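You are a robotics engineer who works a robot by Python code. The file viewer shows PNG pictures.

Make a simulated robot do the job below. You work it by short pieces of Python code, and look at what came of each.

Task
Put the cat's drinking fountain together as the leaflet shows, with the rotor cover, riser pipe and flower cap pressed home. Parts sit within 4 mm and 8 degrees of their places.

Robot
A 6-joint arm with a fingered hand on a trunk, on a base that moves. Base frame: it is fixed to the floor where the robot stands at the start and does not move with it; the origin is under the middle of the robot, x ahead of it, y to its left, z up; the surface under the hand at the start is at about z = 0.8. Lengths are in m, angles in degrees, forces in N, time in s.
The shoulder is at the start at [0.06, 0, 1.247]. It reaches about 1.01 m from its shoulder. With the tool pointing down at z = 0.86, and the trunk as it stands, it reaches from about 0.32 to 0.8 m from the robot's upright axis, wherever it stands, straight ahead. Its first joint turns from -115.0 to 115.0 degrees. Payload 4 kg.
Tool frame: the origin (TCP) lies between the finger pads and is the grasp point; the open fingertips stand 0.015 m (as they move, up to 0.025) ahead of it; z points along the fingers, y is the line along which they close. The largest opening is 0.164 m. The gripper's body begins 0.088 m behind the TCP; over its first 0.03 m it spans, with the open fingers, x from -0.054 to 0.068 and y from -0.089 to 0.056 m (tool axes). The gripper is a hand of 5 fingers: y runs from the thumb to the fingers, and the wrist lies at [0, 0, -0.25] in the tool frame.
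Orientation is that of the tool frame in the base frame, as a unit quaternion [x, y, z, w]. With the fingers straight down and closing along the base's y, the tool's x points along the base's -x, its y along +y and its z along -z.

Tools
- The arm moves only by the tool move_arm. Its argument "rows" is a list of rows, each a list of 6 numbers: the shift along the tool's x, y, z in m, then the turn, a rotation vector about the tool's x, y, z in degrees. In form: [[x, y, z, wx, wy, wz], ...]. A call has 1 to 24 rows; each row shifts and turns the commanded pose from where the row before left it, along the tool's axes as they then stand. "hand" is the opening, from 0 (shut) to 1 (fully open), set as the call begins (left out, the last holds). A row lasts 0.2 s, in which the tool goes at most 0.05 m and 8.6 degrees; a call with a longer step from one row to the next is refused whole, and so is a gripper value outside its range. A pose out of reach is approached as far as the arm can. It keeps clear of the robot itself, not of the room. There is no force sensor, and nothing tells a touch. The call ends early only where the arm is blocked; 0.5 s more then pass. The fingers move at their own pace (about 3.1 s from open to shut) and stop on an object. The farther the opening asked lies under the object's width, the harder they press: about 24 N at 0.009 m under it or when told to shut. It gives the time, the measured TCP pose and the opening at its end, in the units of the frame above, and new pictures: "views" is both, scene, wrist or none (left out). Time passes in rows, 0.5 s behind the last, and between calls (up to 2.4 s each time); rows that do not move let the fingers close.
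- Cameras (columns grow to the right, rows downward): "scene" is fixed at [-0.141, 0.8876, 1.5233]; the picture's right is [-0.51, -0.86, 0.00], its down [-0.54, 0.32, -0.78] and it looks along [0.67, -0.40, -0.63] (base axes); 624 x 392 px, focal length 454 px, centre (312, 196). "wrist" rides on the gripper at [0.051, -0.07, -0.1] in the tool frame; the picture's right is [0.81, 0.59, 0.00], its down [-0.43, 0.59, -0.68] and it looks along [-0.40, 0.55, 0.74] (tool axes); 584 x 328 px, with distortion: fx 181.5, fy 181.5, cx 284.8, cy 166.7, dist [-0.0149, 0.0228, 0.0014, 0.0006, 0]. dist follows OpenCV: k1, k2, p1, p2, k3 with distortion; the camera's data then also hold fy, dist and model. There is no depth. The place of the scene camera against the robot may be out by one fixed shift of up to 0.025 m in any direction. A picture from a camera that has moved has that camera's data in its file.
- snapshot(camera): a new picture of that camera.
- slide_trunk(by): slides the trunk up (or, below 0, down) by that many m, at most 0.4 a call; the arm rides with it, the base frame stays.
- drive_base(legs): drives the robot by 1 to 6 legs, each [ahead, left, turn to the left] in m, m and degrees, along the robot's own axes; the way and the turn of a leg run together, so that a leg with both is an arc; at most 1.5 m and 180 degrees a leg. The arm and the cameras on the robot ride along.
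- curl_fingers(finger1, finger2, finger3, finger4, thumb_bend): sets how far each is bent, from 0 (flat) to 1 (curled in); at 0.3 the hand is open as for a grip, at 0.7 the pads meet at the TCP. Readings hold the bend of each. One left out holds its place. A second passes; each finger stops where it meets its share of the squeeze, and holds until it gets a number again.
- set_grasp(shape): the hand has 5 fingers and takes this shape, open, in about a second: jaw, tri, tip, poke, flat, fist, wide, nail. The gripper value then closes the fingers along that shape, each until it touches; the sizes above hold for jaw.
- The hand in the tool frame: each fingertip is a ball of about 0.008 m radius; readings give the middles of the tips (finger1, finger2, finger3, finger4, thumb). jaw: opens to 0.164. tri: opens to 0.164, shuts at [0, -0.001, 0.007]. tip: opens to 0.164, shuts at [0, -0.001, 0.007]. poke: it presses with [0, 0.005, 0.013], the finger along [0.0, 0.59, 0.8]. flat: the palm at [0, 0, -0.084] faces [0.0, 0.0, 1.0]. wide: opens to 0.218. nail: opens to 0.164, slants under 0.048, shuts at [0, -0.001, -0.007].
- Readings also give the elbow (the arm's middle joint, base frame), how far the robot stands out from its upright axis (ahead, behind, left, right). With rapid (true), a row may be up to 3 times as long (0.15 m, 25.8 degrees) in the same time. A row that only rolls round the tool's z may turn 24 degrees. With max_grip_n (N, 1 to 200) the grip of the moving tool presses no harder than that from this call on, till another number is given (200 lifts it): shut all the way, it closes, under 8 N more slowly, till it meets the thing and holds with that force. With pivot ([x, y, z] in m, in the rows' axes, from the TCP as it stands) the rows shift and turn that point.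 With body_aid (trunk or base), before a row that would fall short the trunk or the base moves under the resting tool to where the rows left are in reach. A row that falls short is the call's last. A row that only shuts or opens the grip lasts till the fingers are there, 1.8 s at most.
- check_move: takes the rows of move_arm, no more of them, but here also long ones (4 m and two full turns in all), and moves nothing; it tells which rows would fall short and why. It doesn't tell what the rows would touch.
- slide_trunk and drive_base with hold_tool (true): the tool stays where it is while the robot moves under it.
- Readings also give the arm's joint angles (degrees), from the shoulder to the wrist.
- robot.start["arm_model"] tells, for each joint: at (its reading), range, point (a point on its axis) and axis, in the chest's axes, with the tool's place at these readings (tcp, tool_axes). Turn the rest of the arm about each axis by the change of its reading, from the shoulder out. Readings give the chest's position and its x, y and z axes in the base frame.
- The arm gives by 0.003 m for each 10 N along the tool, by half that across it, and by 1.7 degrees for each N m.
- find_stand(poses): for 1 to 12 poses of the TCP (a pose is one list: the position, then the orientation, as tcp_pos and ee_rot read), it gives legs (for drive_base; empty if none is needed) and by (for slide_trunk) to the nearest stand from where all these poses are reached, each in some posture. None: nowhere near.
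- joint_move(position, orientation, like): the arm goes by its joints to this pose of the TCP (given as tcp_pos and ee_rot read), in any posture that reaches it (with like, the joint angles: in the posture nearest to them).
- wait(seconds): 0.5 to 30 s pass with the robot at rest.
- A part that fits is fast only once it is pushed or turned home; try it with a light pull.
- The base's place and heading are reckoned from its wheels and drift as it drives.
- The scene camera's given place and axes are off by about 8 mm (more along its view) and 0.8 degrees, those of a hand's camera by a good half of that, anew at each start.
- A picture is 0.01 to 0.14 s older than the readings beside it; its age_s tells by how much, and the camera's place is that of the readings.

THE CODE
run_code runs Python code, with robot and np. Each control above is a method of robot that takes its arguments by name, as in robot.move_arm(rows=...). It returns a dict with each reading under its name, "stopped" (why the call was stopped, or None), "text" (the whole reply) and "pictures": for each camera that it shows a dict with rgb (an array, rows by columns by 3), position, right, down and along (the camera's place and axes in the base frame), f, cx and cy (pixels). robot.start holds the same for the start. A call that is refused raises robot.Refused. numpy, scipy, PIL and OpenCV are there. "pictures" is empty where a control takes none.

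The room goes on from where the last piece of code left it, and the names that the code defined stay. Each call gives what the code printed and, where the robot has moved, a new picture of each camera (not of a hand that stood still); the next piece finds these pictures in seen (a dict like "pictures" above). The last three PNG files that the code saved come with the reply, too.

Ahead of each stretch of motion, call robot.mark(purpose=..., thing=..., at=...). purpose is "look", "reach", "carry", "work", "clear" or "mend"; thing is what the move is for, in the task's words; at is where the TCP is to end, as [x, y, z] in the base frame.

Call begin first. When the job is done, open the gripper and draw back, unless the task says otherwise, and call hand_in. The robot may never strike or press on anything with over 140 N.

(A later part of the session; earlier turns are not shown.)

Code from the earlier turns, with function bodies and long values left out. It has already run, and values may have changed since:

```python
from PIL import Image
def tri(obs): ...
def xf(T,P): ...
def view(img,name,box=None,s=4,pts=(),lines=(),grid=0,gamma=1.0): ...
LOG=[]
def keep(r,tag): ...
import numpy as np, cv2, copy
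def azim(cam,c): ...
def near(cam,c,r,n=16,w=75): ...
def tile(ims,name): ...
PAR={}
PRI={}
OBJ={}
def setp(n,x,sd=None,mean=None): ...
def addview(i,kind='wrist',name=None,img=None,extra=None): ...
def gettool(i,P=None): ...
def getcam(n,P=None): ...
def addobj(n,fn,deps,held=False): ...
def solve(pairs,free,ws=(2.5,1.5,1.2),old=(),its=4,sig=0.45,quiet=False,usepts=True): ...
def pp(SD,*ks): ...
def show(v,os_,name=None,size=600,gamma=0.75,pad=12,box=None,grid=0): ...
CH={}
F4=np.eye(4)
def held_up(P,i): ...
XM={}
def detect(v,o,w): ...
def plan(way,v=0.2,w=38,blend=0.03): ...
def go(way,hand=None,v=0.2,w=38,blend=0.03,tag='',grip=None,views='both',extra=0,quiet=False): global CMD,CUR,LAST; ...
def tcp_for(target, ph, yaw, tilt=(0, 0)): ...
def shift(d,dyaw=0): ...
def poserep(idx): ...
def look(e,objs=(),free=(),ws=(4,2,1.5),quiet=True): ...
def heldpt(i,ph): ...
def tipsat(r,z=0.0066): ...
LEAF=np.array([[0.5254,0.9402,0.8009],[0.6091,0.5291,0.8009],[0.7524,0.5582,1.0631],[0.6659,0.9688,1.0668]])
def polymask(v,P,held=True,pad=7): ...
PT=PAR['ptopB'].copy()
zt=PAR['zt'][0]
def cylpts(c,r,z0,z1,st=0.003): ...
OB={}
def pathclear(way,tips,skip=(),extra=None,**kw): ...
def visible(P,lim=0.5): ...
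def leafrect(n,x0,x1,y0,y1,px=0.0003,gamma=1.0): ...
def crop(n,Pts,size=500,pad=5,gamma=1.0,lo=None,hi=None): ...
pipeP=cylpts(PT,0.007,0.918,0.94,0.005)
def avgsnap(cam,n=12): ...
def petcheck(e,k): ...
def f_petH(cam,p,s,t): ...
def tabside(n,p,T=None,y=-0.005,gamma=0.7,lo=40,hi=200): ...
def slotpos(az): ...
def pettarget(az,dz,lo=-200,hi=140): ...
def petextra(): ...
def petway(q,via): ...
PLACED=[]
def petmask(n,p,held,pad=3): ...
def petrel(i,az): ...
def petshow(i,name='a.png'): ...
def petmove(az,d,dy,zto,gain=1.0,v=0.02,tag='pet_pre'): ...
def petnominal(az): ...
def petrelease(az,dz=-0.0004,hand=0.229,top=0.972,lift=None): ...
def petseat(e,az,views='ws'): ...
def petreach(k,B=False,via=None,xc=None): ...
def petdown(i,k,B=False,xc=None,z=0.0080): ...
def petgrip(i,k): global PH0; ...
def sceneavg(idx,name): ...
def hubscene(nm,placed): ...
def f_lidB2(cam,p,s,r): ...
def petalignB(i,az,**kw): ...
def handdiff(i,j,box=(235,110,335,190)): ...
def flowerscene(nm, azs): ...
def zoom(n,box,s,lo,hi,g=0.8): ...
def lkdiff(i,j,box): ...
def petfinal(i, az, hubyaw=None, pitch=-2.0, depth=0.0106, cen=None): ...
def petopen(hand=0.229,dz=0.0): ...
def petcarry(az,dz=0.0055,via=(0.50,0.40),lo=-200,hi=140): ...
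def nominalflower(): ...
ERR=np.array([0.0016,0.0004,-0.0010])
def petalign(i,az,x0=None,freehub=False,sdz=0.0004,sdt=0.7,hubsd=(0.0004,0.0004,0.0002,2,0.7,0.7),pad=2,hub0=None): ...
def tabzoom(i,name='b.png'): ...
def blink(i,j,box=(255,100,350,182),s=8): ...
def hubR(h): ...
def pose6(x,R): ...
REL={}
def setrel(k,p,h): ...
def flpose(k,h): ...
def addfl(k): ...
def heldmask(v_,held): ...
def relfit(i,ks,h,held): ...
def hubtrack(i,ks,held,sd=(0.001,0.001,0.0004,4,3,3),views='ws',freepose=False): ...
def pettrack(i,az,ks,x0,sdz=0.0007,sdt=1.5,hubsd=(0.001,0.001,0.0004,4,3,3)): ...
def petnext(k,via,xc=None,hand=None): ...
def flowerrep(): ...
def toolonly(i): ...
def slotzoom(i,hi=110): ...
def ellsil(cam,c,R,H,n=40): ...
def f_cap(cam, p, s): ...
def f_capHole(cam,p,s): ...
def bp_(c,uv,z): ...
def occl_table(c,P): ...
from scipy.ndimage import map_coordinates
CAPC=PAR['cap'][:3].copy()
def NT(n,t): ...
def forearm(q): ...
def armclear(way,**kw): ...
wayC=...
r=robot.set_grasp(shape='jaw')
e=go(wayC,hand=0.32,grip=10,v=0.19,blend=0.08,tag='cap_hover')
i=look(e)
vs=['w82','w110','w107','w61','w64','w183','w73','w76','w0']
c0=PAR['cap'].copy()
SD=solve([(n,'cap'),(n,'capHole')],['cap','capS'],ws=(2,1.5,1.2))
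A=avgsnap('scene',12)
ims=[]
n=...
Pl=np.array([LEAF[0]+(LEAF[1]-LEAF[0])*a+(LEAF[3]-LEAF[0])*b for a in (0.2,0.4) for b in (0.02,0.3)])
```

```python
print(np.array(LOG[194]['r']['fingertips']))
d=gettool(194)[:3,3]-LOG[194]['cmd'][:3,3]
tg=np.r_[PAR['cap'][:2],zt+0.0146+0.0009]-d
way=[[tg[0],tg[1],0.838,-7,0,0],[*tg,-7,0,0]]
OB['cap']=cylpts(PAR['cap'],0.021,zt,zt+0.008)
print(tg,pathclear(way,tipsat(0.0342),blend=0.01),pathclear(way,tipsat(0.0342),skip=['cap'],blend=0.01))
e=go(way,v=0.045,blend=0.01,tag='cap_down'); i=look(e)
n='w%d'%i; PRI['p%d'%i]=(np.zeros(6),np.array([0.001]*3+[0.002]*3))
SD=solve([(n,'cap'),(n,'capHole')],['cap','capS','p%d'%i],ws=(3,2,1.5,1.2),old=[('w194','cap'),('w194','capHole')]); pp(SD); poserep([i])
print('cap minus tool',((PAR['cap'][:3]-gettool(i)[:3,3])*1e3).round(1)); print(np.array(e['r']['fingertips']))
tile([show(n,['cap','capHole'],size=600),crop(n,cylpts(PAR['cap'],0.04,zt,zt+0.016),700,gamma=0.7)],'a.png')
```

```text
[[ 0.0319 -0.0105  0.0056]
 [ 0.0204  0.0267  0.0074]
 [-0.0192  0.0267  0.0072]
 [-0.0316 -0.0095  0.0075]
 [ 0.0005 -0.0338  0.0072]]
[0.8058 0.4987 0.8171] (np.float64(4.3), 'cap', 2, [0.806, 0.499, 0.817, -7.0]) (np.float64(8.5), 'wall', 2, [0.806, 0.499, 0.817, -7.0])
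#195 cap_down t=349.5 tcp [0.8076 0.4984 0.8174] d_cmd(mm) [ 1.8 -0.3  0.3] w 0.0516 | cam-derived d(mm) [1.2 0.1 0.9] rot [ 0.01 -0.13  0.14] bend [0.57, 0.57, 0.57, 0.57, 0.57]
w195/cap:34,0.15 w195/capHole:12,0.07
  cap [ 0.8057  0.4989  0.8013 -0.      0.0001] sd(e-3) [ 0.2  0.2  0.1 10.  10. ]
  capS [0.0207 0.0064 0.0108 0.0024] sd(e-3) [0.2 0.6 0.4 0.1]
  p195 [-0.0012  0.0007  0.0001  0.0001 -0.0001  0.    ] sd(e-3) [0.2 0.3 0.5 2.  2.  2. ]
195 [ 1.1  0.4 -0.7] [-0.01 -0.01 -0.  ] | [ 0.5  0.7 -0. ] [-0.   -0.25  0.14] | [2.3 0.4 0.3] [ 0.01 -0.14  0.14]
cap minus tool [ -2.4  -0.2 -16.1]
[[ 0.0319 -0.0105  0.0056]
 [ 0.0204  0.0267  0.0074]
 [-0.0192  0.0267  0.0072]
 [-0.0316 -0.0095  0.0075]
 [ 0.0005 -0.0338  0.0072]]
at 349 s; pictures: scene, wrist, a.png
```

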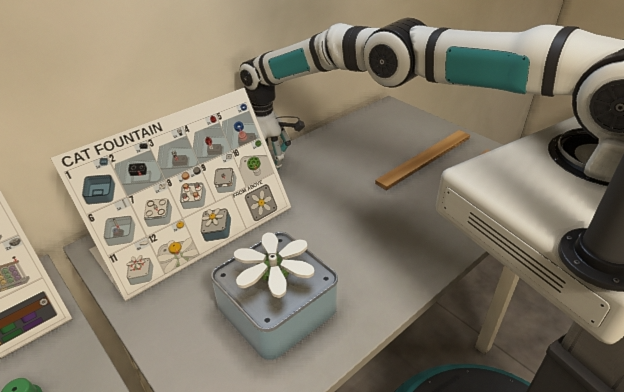

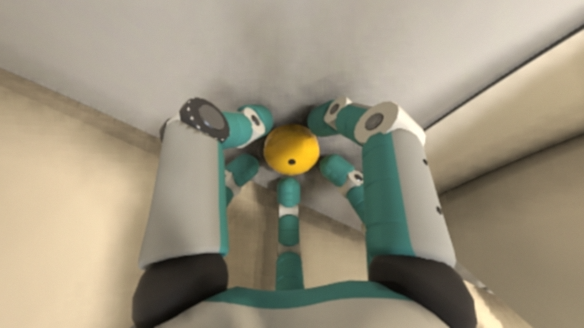

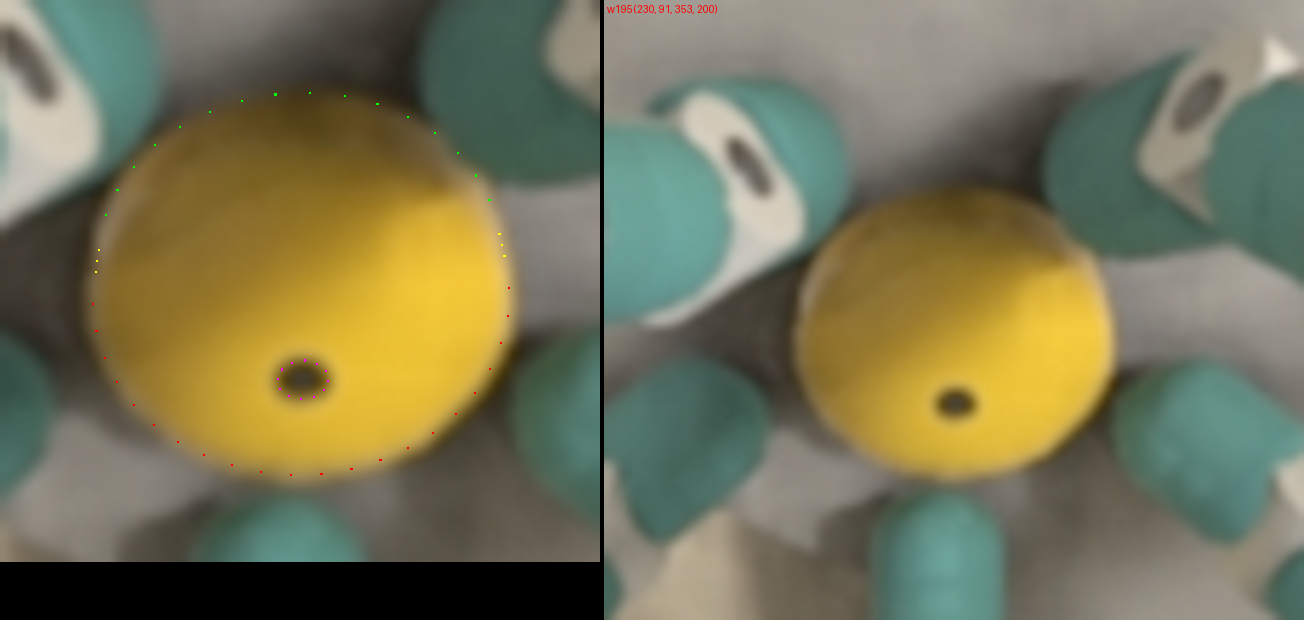

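```python
e=go([shift([-0.0020,-0.0002,-0.0004])],hand=0,grip=10,v=0.01,extra=3,tag='cap_grip'); e['contact']=True; i=look(e)
print(np.array(e['r']['fingertips']))
n='w%d'%i
setp('capH',[0,0,-0.0157,0,0,0],[0.003,0.003,0.0005,0.01,1.5,1.5])
def f_capH(cam,p,s): return f_cap(cam,np.r_[p[:3],p[4:6]],s)
def f_capHH(cam,p,s): return f_capHole(cam,np.r_[p[:3],p[4:6]],s)
addobj('capH',f_capH,['capH','capS'],held_up); addobj('capHH',f_capHH,['capH','capS'],held_up); CH['capH']=CH['cap']
SD=solve([(n,'capH'),(n,'capHH')],['capH'],ws=(3,2,1.5,1.2)); pp(SD)
tile([show(n,['capH','capHH'],size=600),view(getcam(n).rgb,None,(230,91,353,200),6,gamma=0.7)],'a.png')
```

```text
#196 cap_grip t=350.9 tcp [0.8054 0.4975 0.8162] d_cmd(mm) [ 1.6 -1.  -0.5] w 0.0368 | cam-derived d(mm) [ 3.  -0.1  1.8] rot [-0.04 -0.08 -0.  ] bend [0.61, 0.61, 0.61, 0.61, 0.61]
[[ 0.0245 -0.0078  0.0063]
 [ 0.0162  0.021   0.0064]
 [-0.0151  0.0213  0.0066]
 [-0.0251 -0.0085  0.0069]
 [-0.0002 -0.0259  0.0065]]
w196/capH:14,0.12 w196/capHH:12,0.11
  capH [-0.0009  0.0004 -0.0156  0.      1.2092  0.1259] sd(e-3) [  0.3   0.3   0.4  10.  696.5 710.8]
at 351 s; pictures: scene, wrist, a.png
```

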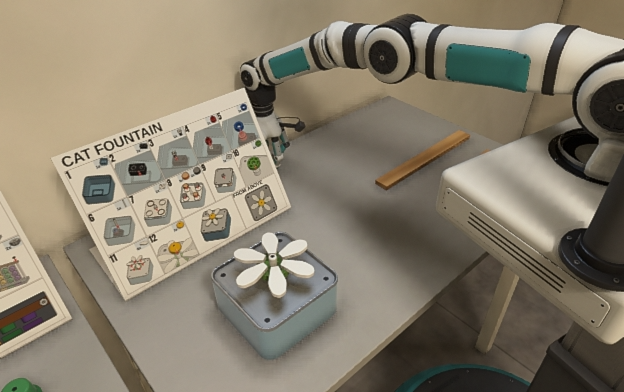

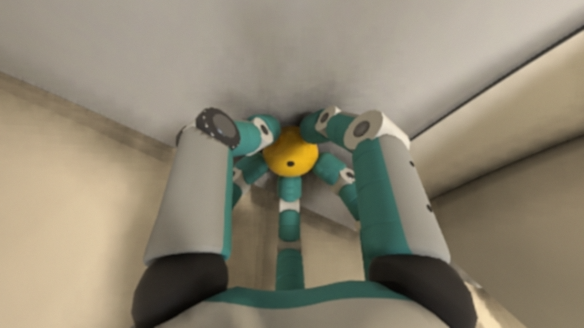

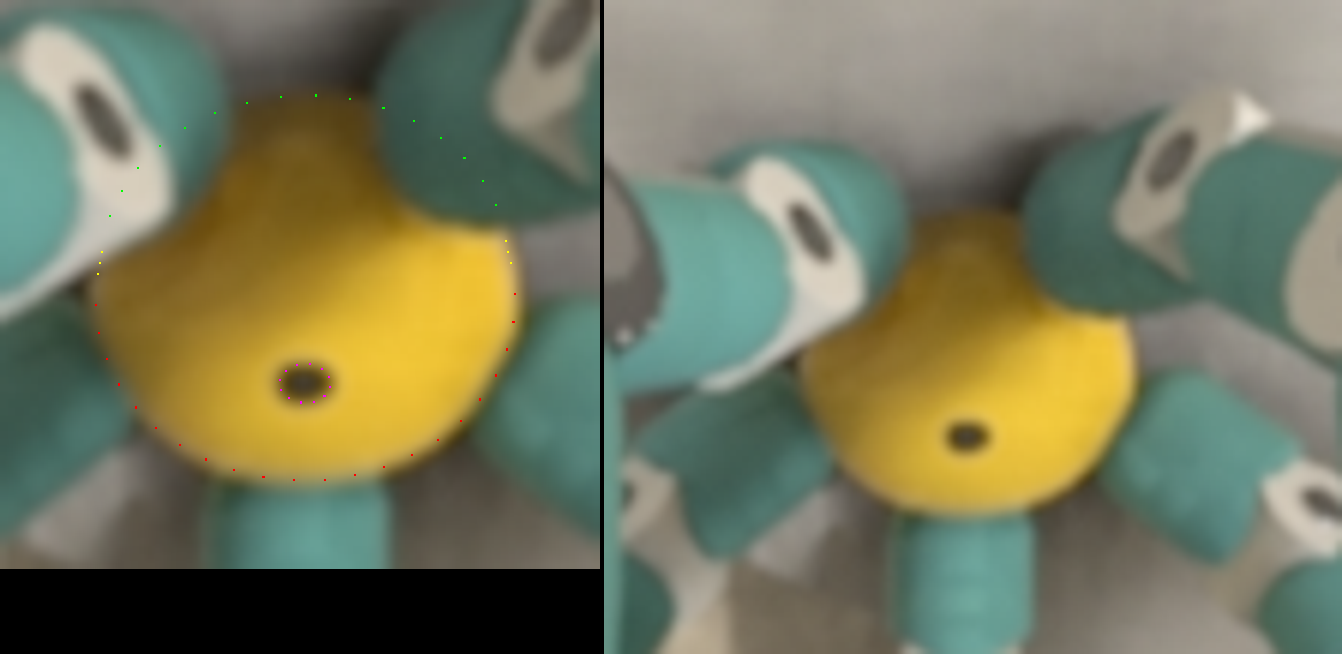

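```python
for k,e_ in enumerate(LOG):
    if 'grip' in e_['tag'] or 'close' in e_['tag']:
        t=np.array(e_['r']['fingertips']); print(k,e_['tag'],e_['r']['shape'],e_['r']['width'],np.hypot(t[:,0],t[:,1]).round(4),t[:,2].mean().round(4),e_['r']['tcp_pos'][2])
print(PAR['hubS'],PAR['coverS'],PAR['podS'],PAR['spS'],PAR['pipeS'])
```

```text
5 pump_grip jaw 0.0452 [0.0352 0.0235 0.0246 0.0364 0.0265] 0.006 0.8243
16 rotor_grip jaw 0.0153 [0.0128 0.0136 0.0153 0.0156 0.0139] 0.0062 0.8321
26 cover_grip jaw 0.0109 [0.0136 0.0143 0.0153 0.0148 0.0127] 0.0067 0.8283
31 cover_regrip jaw 0.0165 [0.0151 0.0157 0.0132 0.0147 0.0133] 0.0054 0.8613
40 sponge_grip jaw 0.0245 [0.0229 0.0233 0.0224 0.0194 0.0209] 0.007 0.8179
51 pipe_grip jaw 0.0084 [0.012  0.0129 0.0128 0.0111 0.0109] 0.0064 0.9022
63 tray_grip jaw 0.0198 [0.0189 0.0181 0.0164 0.0165 0.0171] 0.0058 0.8204
75 or2_grip tri 0.0393 [0.108  0.0277 0.0287 0.1063 0.0271] 0.0036 0.8171
84 bl1_grip tri 0.0404 [0.105  0.0273 0.0271 0.1069 0.0279] 0.0036 0.8182
92 or1_grip tri 0.041 [0.1001 0.0278 0.0264 0.1059 0.0279] 0.0037 0.8183
100 bl2_grip tri 0.0404 [0.1101 0.0285 0.0273 0.1068 0.0272] 0.0029 0.8189
109 lid_grip jaw 0.0237 [0.0204 0.0223 0.0218 0.0211 0.0181] 0.0067 0.8257
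120 hub_grip jaw 0.0566 [0.0358 0.0355 0.0347 0.0345 0.0351] 0.0059 0.8163
133 pet_grip tri 0.0288 [0.1195 0.0226 0.0223 0.118  0.0219] -0.0003 0.8299
144 pet_grip tri 0.0284 [0.1138 0.0213 0.0218 0.1133 0.0222] 0.001 0.8291
153 pet_grip tri 0.0304 [0.1139 0.0218 0.0212 0.1143 0.0223] 0.0006 0.8293
165 pet_grip tri 0.0303 [0.1136 0.023  0.0213 0.1144 0.022 ] 0.0005 0.8297
174 pet_grip tri 0.0298 [0.1158 0.0218 0.0207 0.1146 0.0228] 0.0004 0.8297
185 pet_grip tri 0.0291 [0.1126 0.0222 0.021  0.1141 0.0213] 0.0009 0.8279
196 cap_grip jaw 0.0368 [0.0257 0.0265 0.0261 0.0265 0.0259] 0.0065 0.8162
[0.0295 0.013  0.0072] [0.0131 0.0091 0.0047 0.0234 0.0043] [0.0217 0.0137 0.0213] [0.0154 0.0072] [0.0063 0.0033]
at 351 s; pictures: none, as the robot has not moved
```

```python
robot.mark(purpose='carry',thing='flower cap',at=[float(PT[0]),float(PT[1]),0.947])
e=go([shift([0,0,0.012]),[*NT(0.878,0.328),0.842,-7,0,0]],v=0.04,blend=0.008,tag='cap_lift'); i=look(e)
n='w%d'%i; p0=PAR['capH'].copy(); PRI['capH']=(np.r_[p0[:3],0,0,0],np.array([0.003,0.003,0.001,0.01,1.5,1.5]))
SD=solve([(n,'capH'),(n,'capHH')],['capH'],ws=(3,2,1.5,1.2)); pp(SD)
tile([show(n,['capH','capHH'],size=600),blink(196,i,(245,110,335,195),7)],'a.png')
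```

```text
#197 cap_lift t=352.4 tcp [0.7978 0.4915 0.8402] d_cmd(mm) [-0.  -0.4 -1.8] w 0.0369 | cam-derived d(mm) [ 0.4  0.5 -0.4] rot [-0.06 -0.15  0.13] bend [0.61, 0.61, 0.61, 0.61, 0.61]
w197/capH:13,0.11 w197/capHH:12,0.07
  capH [-0.001   0.0001 -0.0155  0.      1.1029  0.2415] sd(e-3) [  0.3   0.4   0.5  10.  712.3 715. ]
at 352 s; pictures: scene, wrist, a.png
```

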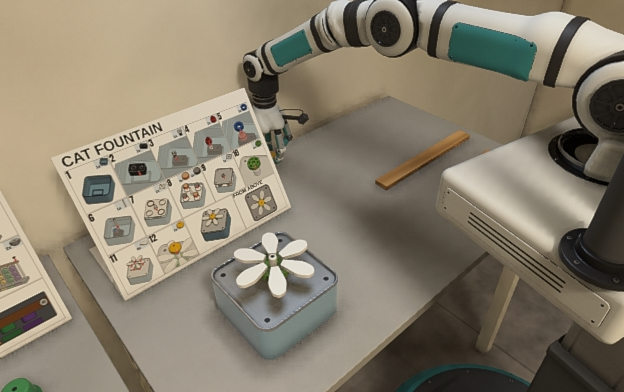

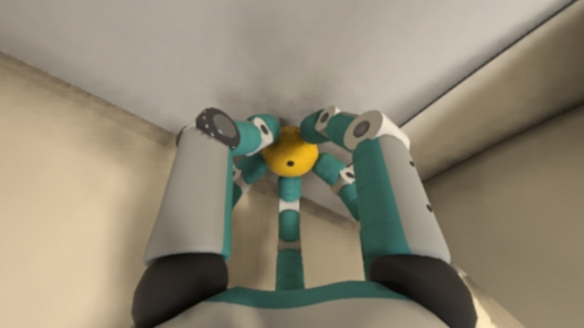

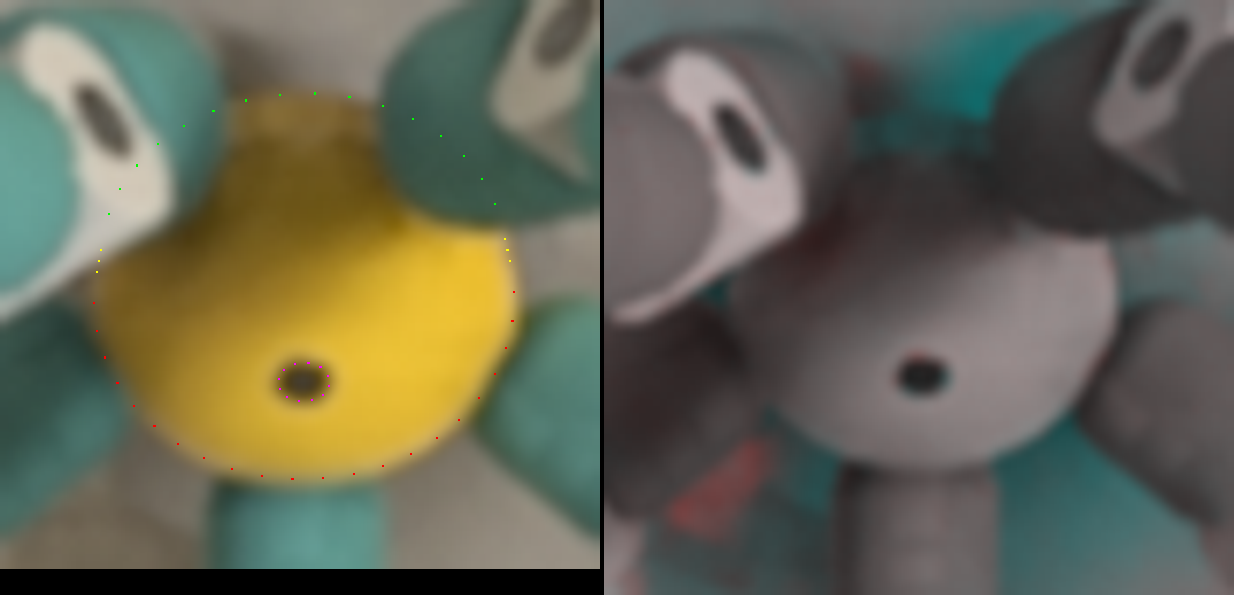

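```python
print(ERR)
OB.pop('cap',None)
capB=np.c_[(cylpts((0,0),0.021,-0.0155,-0.008,0.004)@F4[:3,:3].T),np.zeros(len(cylpts((0,0),0.021,-0.0155,-0.008,0.004))),np.full(len(cylpts((0,0),0.021,-0.0155,-0.008,0.004)),9)]
tg=tcp_for([PT[0],PT[1],PT[2]+0.034],PAR['capH'][:3],-4)-np.r_[0.0015,0.0004,0,0,0,0]
way=[[*NT(0.84,0.298),0.885,-7,0,0],[*NT(0.67,0.29),0.96,-6,0,0],[*NT(0.52,0.53),1.0,-4,0,0],tg]
print(tg,pathclear(way,tipsat(0.0262),extra=capB,blend=0.08),pathclear(way,tipsat(0.0262),skip=['wall'],extra=capB,blend=0.08),armclear(way,blend=0.08),len(plan(way,v=0.17,blend=0.08)))
e=go(way,v=0.17,blend=0.08,tag='cap_over'); i=look(e); print(i)
```

```text
[ 0.0016  0.0004 -0.001 ]
[ 0.3622  0.6919  0.9893 -4.      0.      0.    ] (np.float64(33.7), 'wall', 2, [0.788, 0.481, 0.855, -7.0]) (np.float64(35.6), 'pipe', 9, [0.368, 0.682, 0.991, -4.0]) (np.float64(92.4), [0.788, 0.481, 0.855]) 20
#198 cap_over t=357.4 tcp [0.3641 0.6909 0.9888] d_cmd(mm) [ 1.9 -1.  -0.5] w 0.0376 | cam-derived d(mm) [1.9 0.1 0.8] rot [-0.02  0.05 -0.04] bend [0.62, 0.61, 0.62, 0.61, 0.61]
198
at 357 s; pictures: scene, wrist
```

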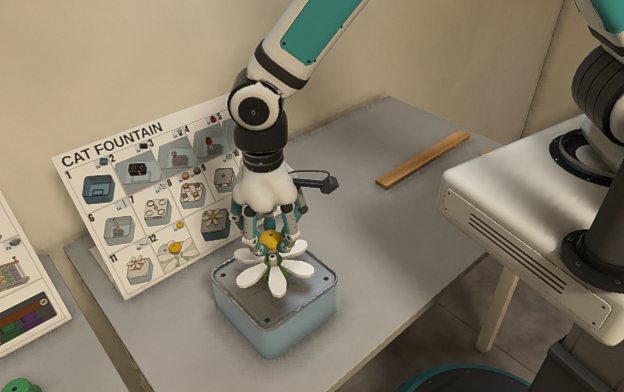

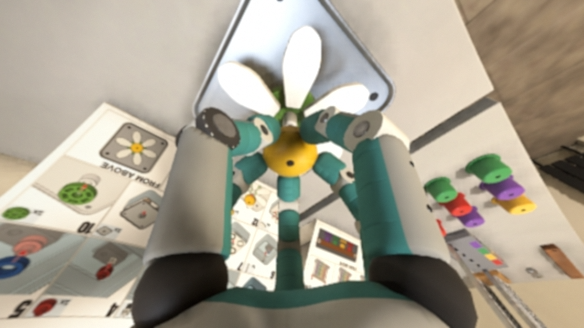

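```python
def capmask(n,pad=3): return polymask(n,cylpts(PAR['capH'][:2],0.0215,PAR['capH'][2],PAR['capH'][2]+0.017,0.005),True,pad)
def captool(i,avg=8,hub=False):
    n='w%d'%i; s='s%d'%i
    if avg:
        addview(i,'wrist',n,avgsnap('wrist',avg)); addview(i,'scene',s,avgsnap('scene',avg))
    PRI['p%d'%i]=(np.zeros(6),np.array([0.001]*3+[0.002]*3))
    for ws in ((4,2.5),(1.5,1.2)):
        XM[n]=capmask(n)|polymask(n,pipeP,False,pad=3)
        for k in range(6): detect(n,'flr%d'%k,ws[0])
        for p in PLACED: XM[n]=XM[n]|petmask(n,p,False,5)
        SD=solve([(n,'lidB')],['p%d'%i],ws=ws,old=[(n,'flr%d'%k) for k in range(6)])
    poserep([i]); return SD
# refresh the hub pose from the free scene view first
XM['s194a']=polymask('s194a',pipeP,False,pad=3); PRI['hubW']=(PAR['hubW'].copy(),np.array([0.0005,0.0005,0.0003,2,1,1]))
h0=PAR['hubW'].copy(); SD=solve([('s194a','flr%d'%k) for k in range(6)],['hubW'],ws=(2,1.3),old=[('w192','flr%d'%k) for k in range(5)]); print(h0,PAR['hubW'])
for k in REL: PLACED[k]=flpose(k,PAR['hubW'])
SD=captool(198); pp(SD)
n='w198'; XM.pop('s198',None)
SD=solve([(n,'capH'),(n,'capHH')],['capH'],ws=(2,1.5,1.2)); pp(SD)
tile([show(n,['flr%d'%k for k in range(6)]+['lidB','ptopB','capH','capHH'],size=800,gamma=1.0),show('s198',['capH','capHH','ptopB'],size=700,gamma=1.0)],'a.png')
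tile([view(getcam(n).rgb,None,(255,90,335,190),7),view(getcam('s198').rgb,None,(250,222,295,278),12)],'b.png')
```

```text
s194a/flr0:42,0.08 s194a/flr1:36,0.13 s194a/flr2:36,0.10 s194a/flr3:42,0.14 s194a/flr4:42,0.07 s194a/flr5:42,0.12
[  0.363    0.6917   0.9206 101.1523  -0.063    0.0769] [  0.3631   0.6918   0.9207 101.095    0.1384   0.0097]
w198/lidB:12,0.33
w198/lidB:11,0.28
198 [-1.1 -1.5 -0.4] [-0.01 -0.04 -0.08] | [-1.1 -0.4  1. ] [-0.04 -0.11  0.01] | [ 0.8 -1.4  0.5] [-0.04  0.01 -0.12]
  p198 [ 0.0004 -0.0011 -0.0004  0.0002 -0.0007  0.0015] sd(e-3) [0.1 0.1 0.2 1.7 1.7 1.2]
w198/capH:12,0.21 w198/capHH:12,0.22
  capH [-0.0006  0.0006 -0.0164  0.      1.271   0.3357] sd(e-3) [  0.3   0.4   0.5  10.  763.4 784.5]
at 357 s; pictures: a.png, b.png
```

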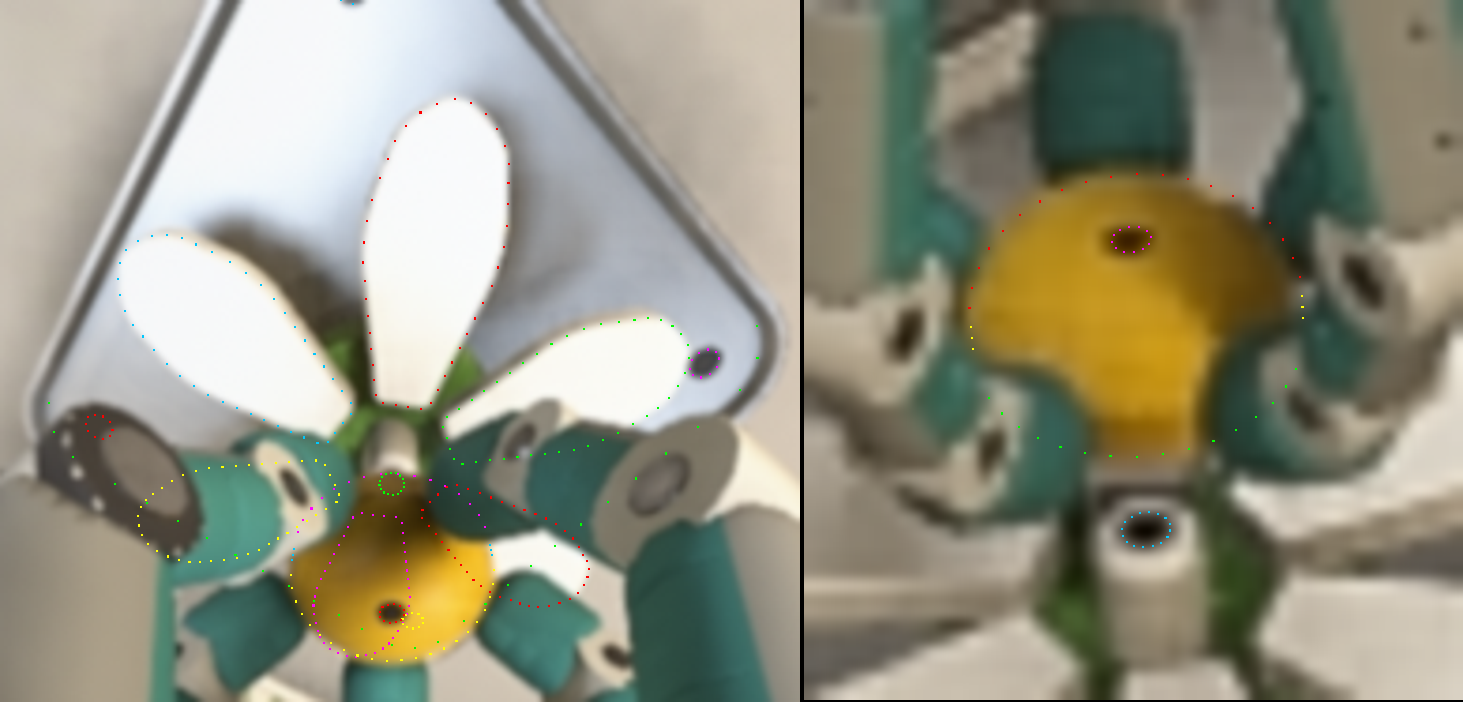

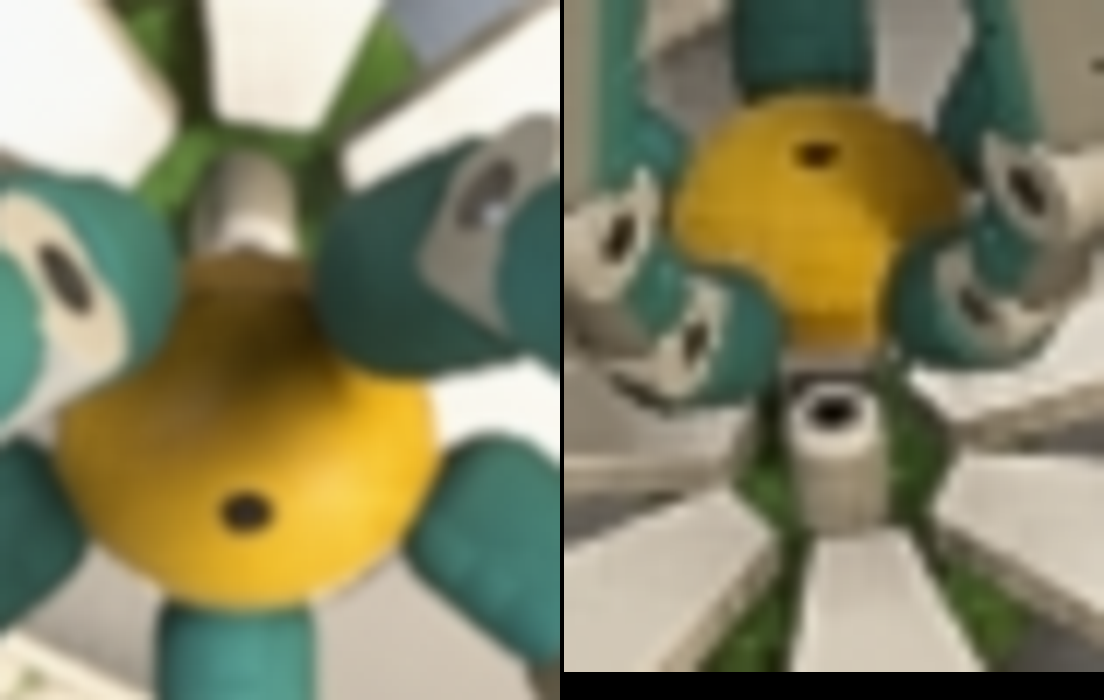

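```python
print(OBJ['ptopB'][1],PAR['ptopB'],PT)
def blob(n,P,r=3.0):
    c=getcam(n); u=c.proj(np.array([P]))[0]; g=np.asarray(c.rgb,float)[...,:2].mean(-1)
    from scipy.optimize import least_squares
    x0,y0=int(round(u[0])),int(round(u[1])); k=int(np.ceil(r))+1; Y,X=np.mgrid[y0-k:y0+k+1,x0-k:x0+k+1]; m=np.hypot(X-u[0],(Y-u[1])*1.15)<=r; X,Y,G=X[m],Y[m],g[Y[m],X[m]]
    f=lambda p:(p[2]+p[3]*(X-p[0])+p[4]*(Y-p[1]))*(1-p[5]*np.exp(-(((X-p[0])/p[6])**2+((Y-p[1])/p[7])**2)**1.3))-G
    s=least_squares(f,[u[0],u[1],G.max(),0,0,0.8,r/2,r/2.5]); return s.x[:2],u
def caprel(i,top=True):
    n='w%d'%i; s='s%d'%i; p=PAR['capH']; H=PAR['capS'][1]+0.99*PAR['capS'][2]
    P0=heldpt(i,p[:3]+[0,0,H]); uw,_=blob(n,P0,6); us,_=blob(s,P0,3.5)
    P,res=tri([(getcam(n),uw),(getcam(s),us)]); ph=xf(np.linalg.inv(gettool(i)@F4),P)
    print(' hole px',uw.round(2),us.round(2),'res',res,'hole in hand',(ph*1e3).round(2),'hole minus pipe top',((P-PT)*1e3).round(2))
    return P,ph
P,ph=caprel(198)
us,u0=blob('s198',PT,3.2); print(us,u0, (bp_(getcam('s198'),us,PT[2])-PT)*1e3)
us,u0=blob('s194a',PT,3.2); print(us,u0, (bp_(getcam('s194a'),us,PT[2])-PT)*1e3)
uw,u0=blob('w192',PT,4.5); print(uw,u0, (bp_(getcam('w192'),uw,PT[2])-PT)*1e3)
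print((tri([(getcam('w192'),uw),(getcam('s194a'),us)])[0]-PT)*1e3)
for k in (196,197,198): print(k,blob('w%d'%k,heldpt(k,ph),6)[0])
PRI['capH']=(np.r_[-0.001,0,-0.0156,0,0,0],np.array([0.003,0.003,0.001,0.01,0.4,0.4]))
SD=solve([('w198','capH'),('w198','capHH'),('s198','capH'),('s198','capHH')],['capH'],ws=(2,1.5,1.2)); pp(SD)
print((heldpt(198,PAR['capH'][:3])-PT)*1e3)
```

```text
['ptopB', 'pipeHS'] [0.3628 0.6925 0.9398] [0.3628 0.6925 0.9398]
 hole px [289.66 162.69] [270.56 234.43] res [array([-0.1,  0.1]), array([0., 0.])] hole in hand [-0.1   0.52 -0.03] hole minus pipe top [ 0.21 -1.46 49.94]
[271.9739 255.9572] [271.9565 255.8512] [-0.2422  0.0874  0.    ]
[272.0254 255.8897] [271.9565 255.8512] [-0.1444 -0.0611  0.    ]
[340.9367  97.6766] [342.0738  96.2859] [-0.6445  1.0906  0.    ]
[-0.5567  0.6392  0.4563]
196 [290.1025 163.4347]
197 [289.9459 163.2186]
198 [289.7111 162.7346]
w198/capH:12,0.33 w198/capHH:12,0.27 s198/capH:7,0.06 s198/capHH:10,0.09
  capH [-0.0004  0.0006 -0.0167  0.      0.2243  0.0577] sd(e-3) [  0.2   0.2   0.3  10.  370.  359.3]
[-0.0956 -1.3483 33.2443]
at 357 s; pictures: none, as the robot has not moved
```

```python
c=getcam('w198'); g=np.asarray(c.rgb,float)[...,2]
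az=np.radians(azim(c,PT)); lat=np.array([-np.sin(az),np.cos(az),0]); rad=np.array([np.cos(az),np.sin(az),0]); print('cam az',np.degrees(az),'lat',lat)
ds=np.arange(-0.011,0.0111,0.0005)
for z in (0.924,0.928,0.932,0.936):
    U=c.proj(np.r_[PT[:2],z]+ds[:,None]*lat); p=map_coordinates(g,[U[:,1],U[:,0]],order=3); d=np.gradient(p); print(z,'edges',ds[d.argmax()].round(4),ds[d.argmin()].round(4),p[::2].round(0))
U=c.proj(PT+rad*0.0033+ds[:,None]*lat); print(map_coordinates(g,[U[:,1],U[:,0]],order=3).round(0))
c=getcam('s198'); g=np.asarray(c.rgb,float)[...,2]; az=np.radians(azim(c,PT)); lat2=np.array([-np.sin(az),np.cos(az),0]); print(np.degrees(az),lat2)
for z in (0.928,0.932,0.936):
    U=c.proj(np.r_[PT[:2],z]+ds[:,None]*lat2); p=map_coordinates(g,[U[:,1],U[:,0]],order=3); d=np.gradient(p); print(z,'edges',ds[d.argmax()].round(4),ds[d.argmin()].round(4))
```

```text
cam az -126.9901961807123 lat [ 0.7987 -0.6017  0.    ]
0.924 edges -0.007 0.003 [ 41.  37.  34.  46.  89. 130. 146. 152. 158. 163. 165. 161. 152. 134. 106.  81.  73.  76.  67.  44.  35.  43.  60.]
0.928 edges -0.007 0.003 [ 52.  48.  47.  57.  99. 149. 180. 196. 202. 201. 197. 191. 182. 165. 134. 102.  87.  86.  77.  54.  42.  54.  77.]
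0.932 edges -0.007 -0.0025 [ 56.  55.  57.  69. 114. 170. 201. 205. 187. 161. 140. 130. 130. 135. 134. 118. 101.  92.  76.  53.  49.  68.  89.]
0.936 edges -0.007 -0.0035 [ 52.  52.  55.  62.  81.  99. 104.  95.  78.  63.  54.  52.  54.  58.  61.  63.  64.  63.  57.  53.  63.  80.  92.]
[ 56.  54.  54.  55.  56.  59.  64.  76.  96. 120. 142. 159. 169. 172. 168. 160. 146. 130. 114. 100.  89.  81.  77.  77.  81.  88.  96. 101. 103. 101.  96.
  92.  89.  85.  81.  73.  64.  54.  48.  51.  60.  71.  82.  90.  95.]
157.550773495403 [-0.3819 -0.9242  0.    ]
0.928 edges -0.0065 0.007
0.932 edges -0.0065 0.0075
0.936 edges -0.0065 0.0065
at 357 s; pictures: none, as the robot has not moved
```

```python
PTc=PT+[-0.0004,0.00005,0]
cb=heldpt(198,PAR['capH'][:3])*0.5+0.5*(P-[0,0,0.0170])
d=PTc+[0,0,0.003]-cb; print(d*1e3)
e=go([shift(d)],v=0.04,tag='cap_near'); i=look(e)
SD=captool(i); pp(SD); P,ph=caprel(i)
n='w%d'%i; s='s%d'%i
PRI['capH']=(np.r_[ph[:2],ph[2]-0.017,0,0,0],np.array([0.002,0.002,0.001,0.01,0.6,0.6]))
SD=solve([(n,'capH'),(n,'capHH'),(s,'capH'),(s,'capHH')],['capH'],ws=(2,1.5,1.2)); pp(SD)
print('cap bottom minus pipe top',((heldpt(i,PAR['capH'][:3])-PTc)*1e3).round(2))
tile([show(n,['flr%d'%k for k in range(6)]+['lidB','capH','capHH'],size=800,gamma=1.0),show(s,['capH','capHH','ptopB'],size=700,gamma=1.0)],'a.png')
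```

```text
[ -0.4589   1.4526 -30.0938]
#199 cap_near t=358.9 tcp [0.363  0.6937 0.9592] d_cmd(mm) [1.2 0.4 0. ] w 0.0376 | cam-derived d(mm) [2.4 1.  1.8] rot [-0.09  0.12 -0.01] bend [0.62, 0.61, 0.62, 0.61, 0.61]
w199/lidB:11,0.31
w199/lidB:11,0.32
199 [-1.3 -1.2 -1.8] [ 0.02 -0.05 -0.08] | [-0.2 -0.5  0. ] [-0.07 -0.16  0.04] | [ 1.1 -0.2  0. ] [-0.07  0.07 -0.09]
  p199 [ 0.0001 -0.0006  0.0006 -0.0004 -0.0008  0.0014] sd(e-3) [0.1 0.1 0.2 1.5 1.6 1. ]
 hole px [289.64 162.68] [270.77 248.09] res [array([ 0., -0.]), array([-0., -0.])] hole in hand [-0.36  0.19  0.25] hole minus pipe top [-0.28  0.89 19.69]
w199/capH:12,0.42 w199/capHH:12,0.25 s199/capH:5,0.37 s199/capHH:8,0.07
  capH [-0.0005  0.0005 -0.0168  0.      0.4508 -0.1382] sd(e-3) [  0.2   0.3   0.3  10.  527.5 485.5]
cap bottom minus pipe top [-0.05  1.13  2.64]
at 359 s; pictures: scene, wrist, a.png
```

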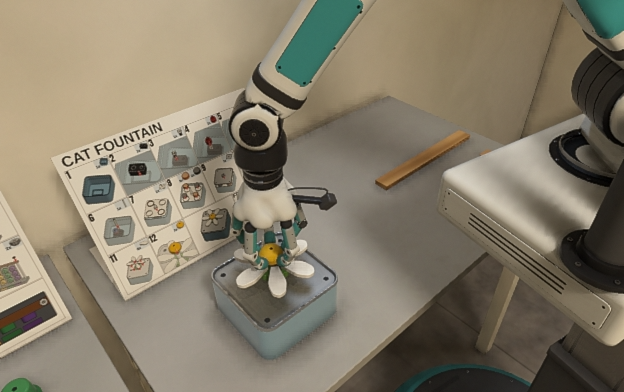

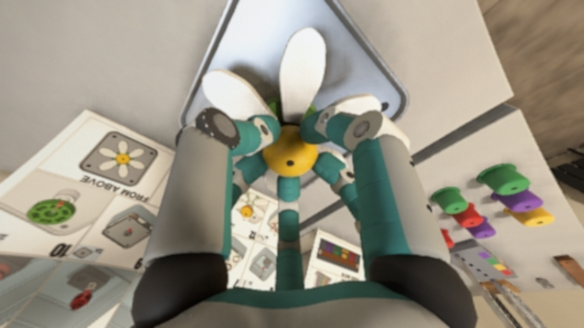

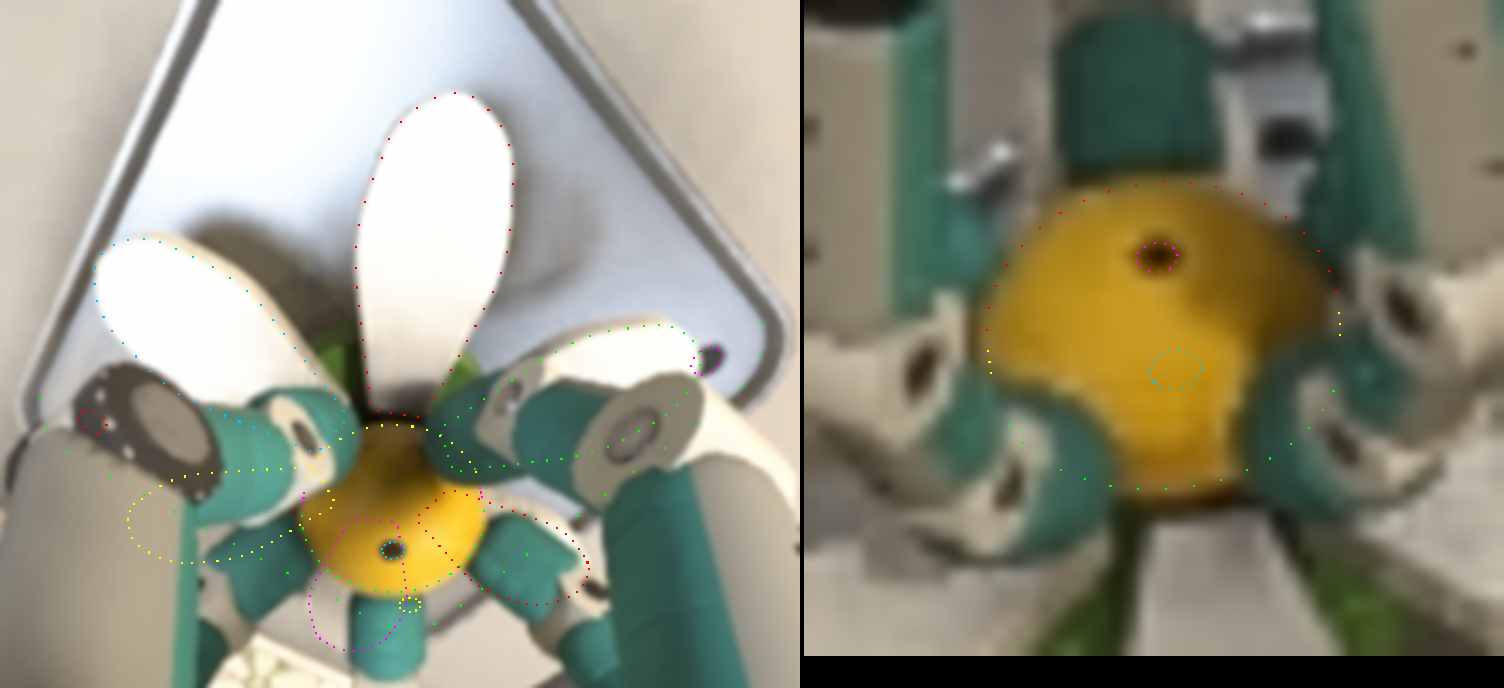

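```python
def capstate(i,avg=8):
    SD=captool(i,avg); P,ph=caprel(i); n='w%d'%i; s='s%d'%i
    PRI['capH']=(np.r_[ph[:2],ph[2]-0.017,0,0,0],np.array([0.002,0.002,0.001,0.01,2,2]))
    SD=solve([(n,'capH'),(n,'capHH'),(s,'capH'),(s,'capHH')],['capH'],ws=(2,1.5,1.2)); print(' capH',(PAR['capH'][:3]*1e3).round(1),PAR['capH'][4:].round(1))
    print(' cap bottom minus pipe top',((heldpt(i,PAR['capH'][:3])-PTc)*1e3).round(2)); print(np.array(LOG[i]['r']['fingertips']).tolist())
    tile([show(n,['flr%d'%k for k in range(6)]+['lidB','capH','capHH'],size=800,gamma=1.0),show(s,['capH','capHH'],size=700,gamma=1.0)],'a.png')
    return P,ph
e=go([shift([0,-0.0009,-0.0015]),shift([0,-0.0009,-0.0065])],v=0.008,blend=0.001,tag='cap_start'); e['contact']=True; i=look(e)
P,ph=capstate(i)
```

```text
#200 cap_start t=360.2 tcp [0.3629 0.6923 0.9525] d_cmd(mm) [ 1.1 -0.1 -0.2] w 0.0369 | cam-derived d(mm) [1.9 0.9 1.4] rot [-0.06  0.08 -0.13] bend [0.62, 0.61, 0.61, 0.61, 0.61]
w200/lidB:9,0.47
w200/lidB:8,0.50
200 [-0.5 -1.8 -0. ] [-0.02 -0.03  0.02] | [ 0.2 -0.7  1.5] [-0.09 -0.06  0.02] | [ 1.4 -0.9  1.4] [-0.08  0.06 -0.11]
 hole px [289.93 163.16] [271.2  249.75] res [array([-0.1,  0.2]), array([0.1, 0.1])] hole in hand [-0.04  0.91  0.15] hole minus pipe top [ 0.41  0.01 14.41]
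w200/capH:12,0.23 w200/capHH:12,0.16 s200/capH:6,0.04 s200/capHH:8,0.15
 capH [ -0.2   1.2 -17. ] [ 1.4 -0. ]
 cap bottom minus pipe top [ 0.62  0.28 -2.73]
[[0.0246, -0.0075, 0.0059], [0.016, 0.0215, 0.0072], [-0.0158, 0.0202, 0.0065], [-0.0235, -0.0081, 0.0067], [-0.0002, -0.0259, 0.0065]]
at 360 s; pictures: scene, wrist, a.png
```

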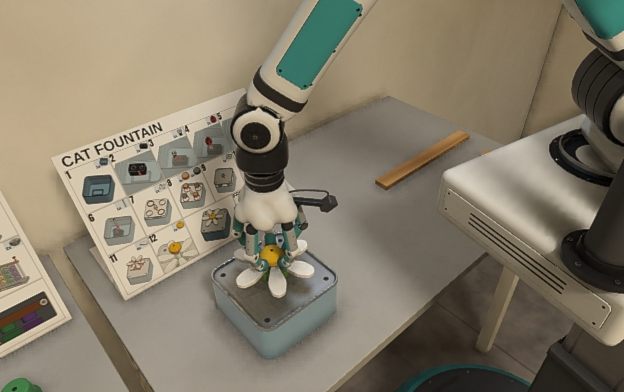

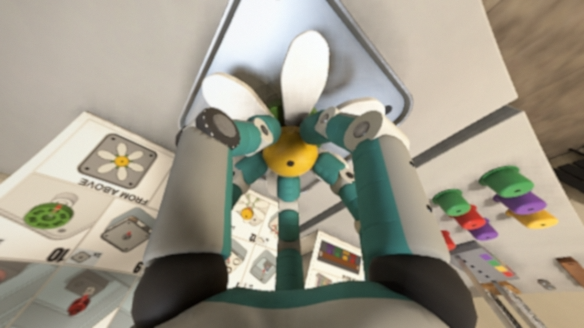

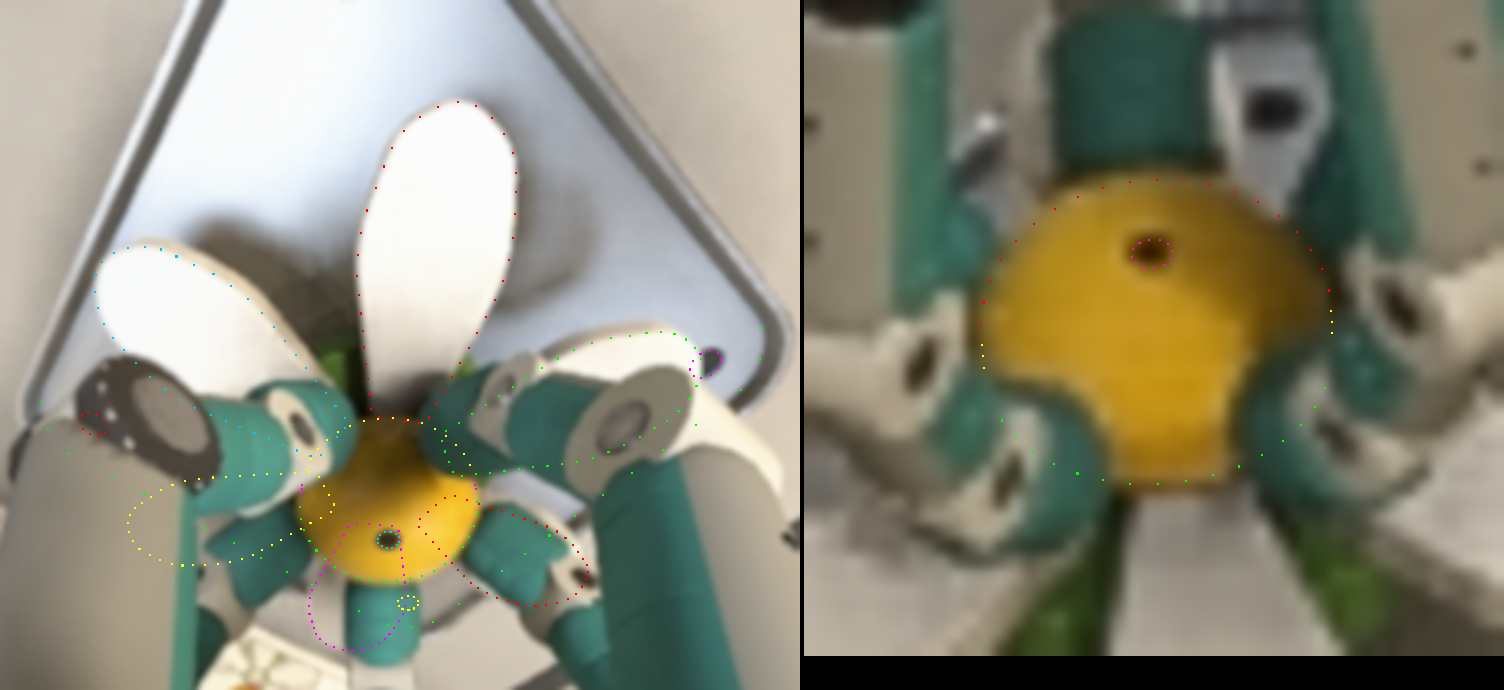

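```python
robot.mark(purpose='work',thing='flower cap',at=[float(PT[0]),float(PT[1]),0.947])
e=go([shift([-0.0002,0,-0.006])],hand=0,grip=18,v=0.008,tag='cap_press1'); e['contact']=True; i=look(e)
P,ph=capstate(i)
```

```text
#201 cap_press1 t=361.5 tcp [0.3629 0.692  0.9506] d_cmd(mm) [ 1.3 -0.4  3.9] w 0.0367 | cam-derived d(mm) [1.9 0.8 5.1] rot [-0.12 -0.02 -0.16] bend [0.63, 0.62, 0.62, 0.62, 0.61]
w201/lidB:11,1.05
w201/lidB:6,0.48
201 [-1.2 -0.9  0.3] [-0.2  -0.07  0.08] | [-0.7  0.3  1.5] [-0.09 -0.1  -0.07] | [ 0.7 -0.1  5.4] [-0.32 -0.09 -0.08]
 hole px [287.93 160.42] [272.72 251.  ] res [array([ 0. , -0.1]), array([-0., -0.])] hole in hand [-0.25 -1.76 -0.54] hole minus pipe top [-0.88 -1.88 11.76]
w201/capH:9,0.34 w201/capHH:12,0.17 s201/capH:4,0.26 s201/capHH:12,0.11
 capH [ -0.5  -0.2 -17.4] [4.4 1. ]
 cap bottom minus pipe top [-0.58 -0.42 -5.16]
[[0.0227, -0.0078, 0.0048], [0.0154, 0.0189, 0.0065], [-0.0143, 0.0192, 0.0056], [-0.023, -0.0078, 0.0057], [-0.0002, -0.0227, 0.0051]]
at 362 s; pictures: scene, wrist, a.png
```

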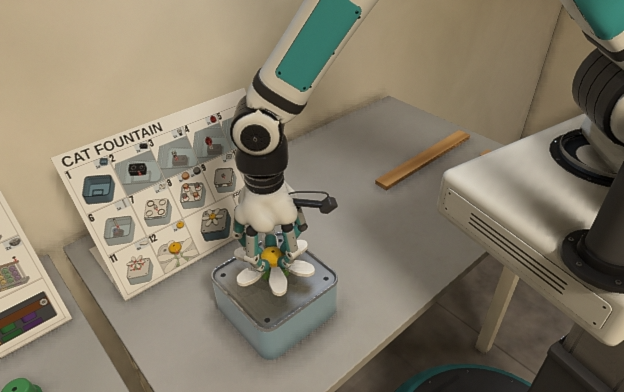

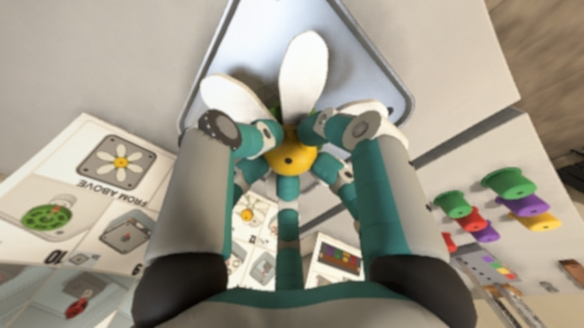

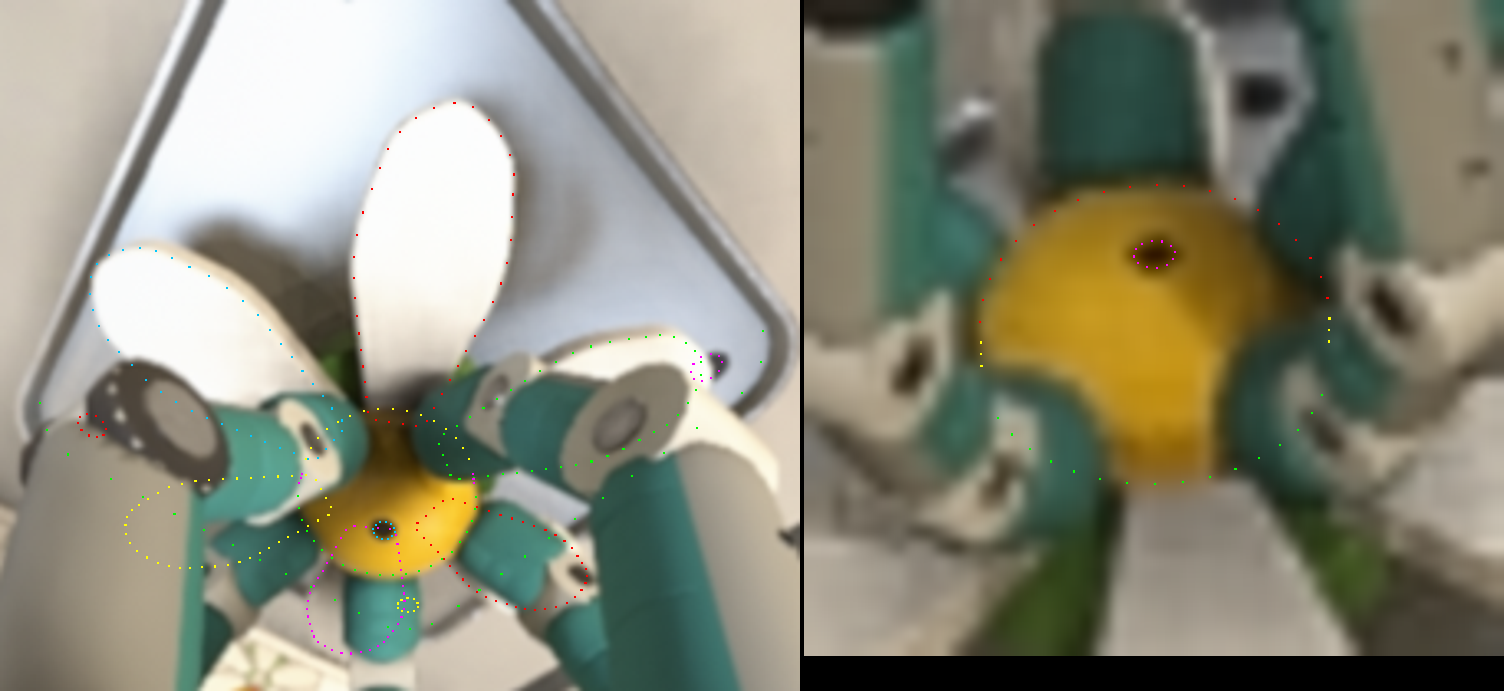

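```python
tile([view(getcam('s%d'%k).rgb,None,(248,234,298,284),10,gamma=0.85) for k in (199,200,201)],'a.png')
tile([view(getcam('w%d'%k).rgb,None,(245,100,335,195),5.5,gamma=0.75) for k in (199,200,201)],'b.png')
# leaflet panels 12 and finished view
print(visible(np.array([LEAF[0]+(LEAF[1]-LEAF[0])*a+(LEAF[3]-LEAF[0])*b for a in (0.22,0.38) for b in (0.03,0.27)]),0.7)[:10])
tile([leafrect('s194a',0.2,0.42,0.0,0.32,0.00016),leafrect('s194a',0.42,0.72,0.0,0.32,0.00016)],'c.png')
```

```text
[('w86', np.float64(0.312), np.float64(0.75), 53), ('w170', np.float64(0.308), np.float64(0.75), 51), ('w166', np.float64(0.316), np.float64(0.75), 50), ('w85', np.float64(0.321), np.float64(0.75), 49), ('w167', np.float64(0.317), np.float64(0.75), 49), ('w168', np.float64(0.316), np.float64(0.75), 49), ('w169', np.float64(0.313), np.float64(0.75), 49), ('w93', np.float64(0.413), np.float64(0.75), 37), ('w97', np.float64(0.452), np.float64(1.0), 29)]
at 362 s; pictures: a.png, b.png, c.png
```

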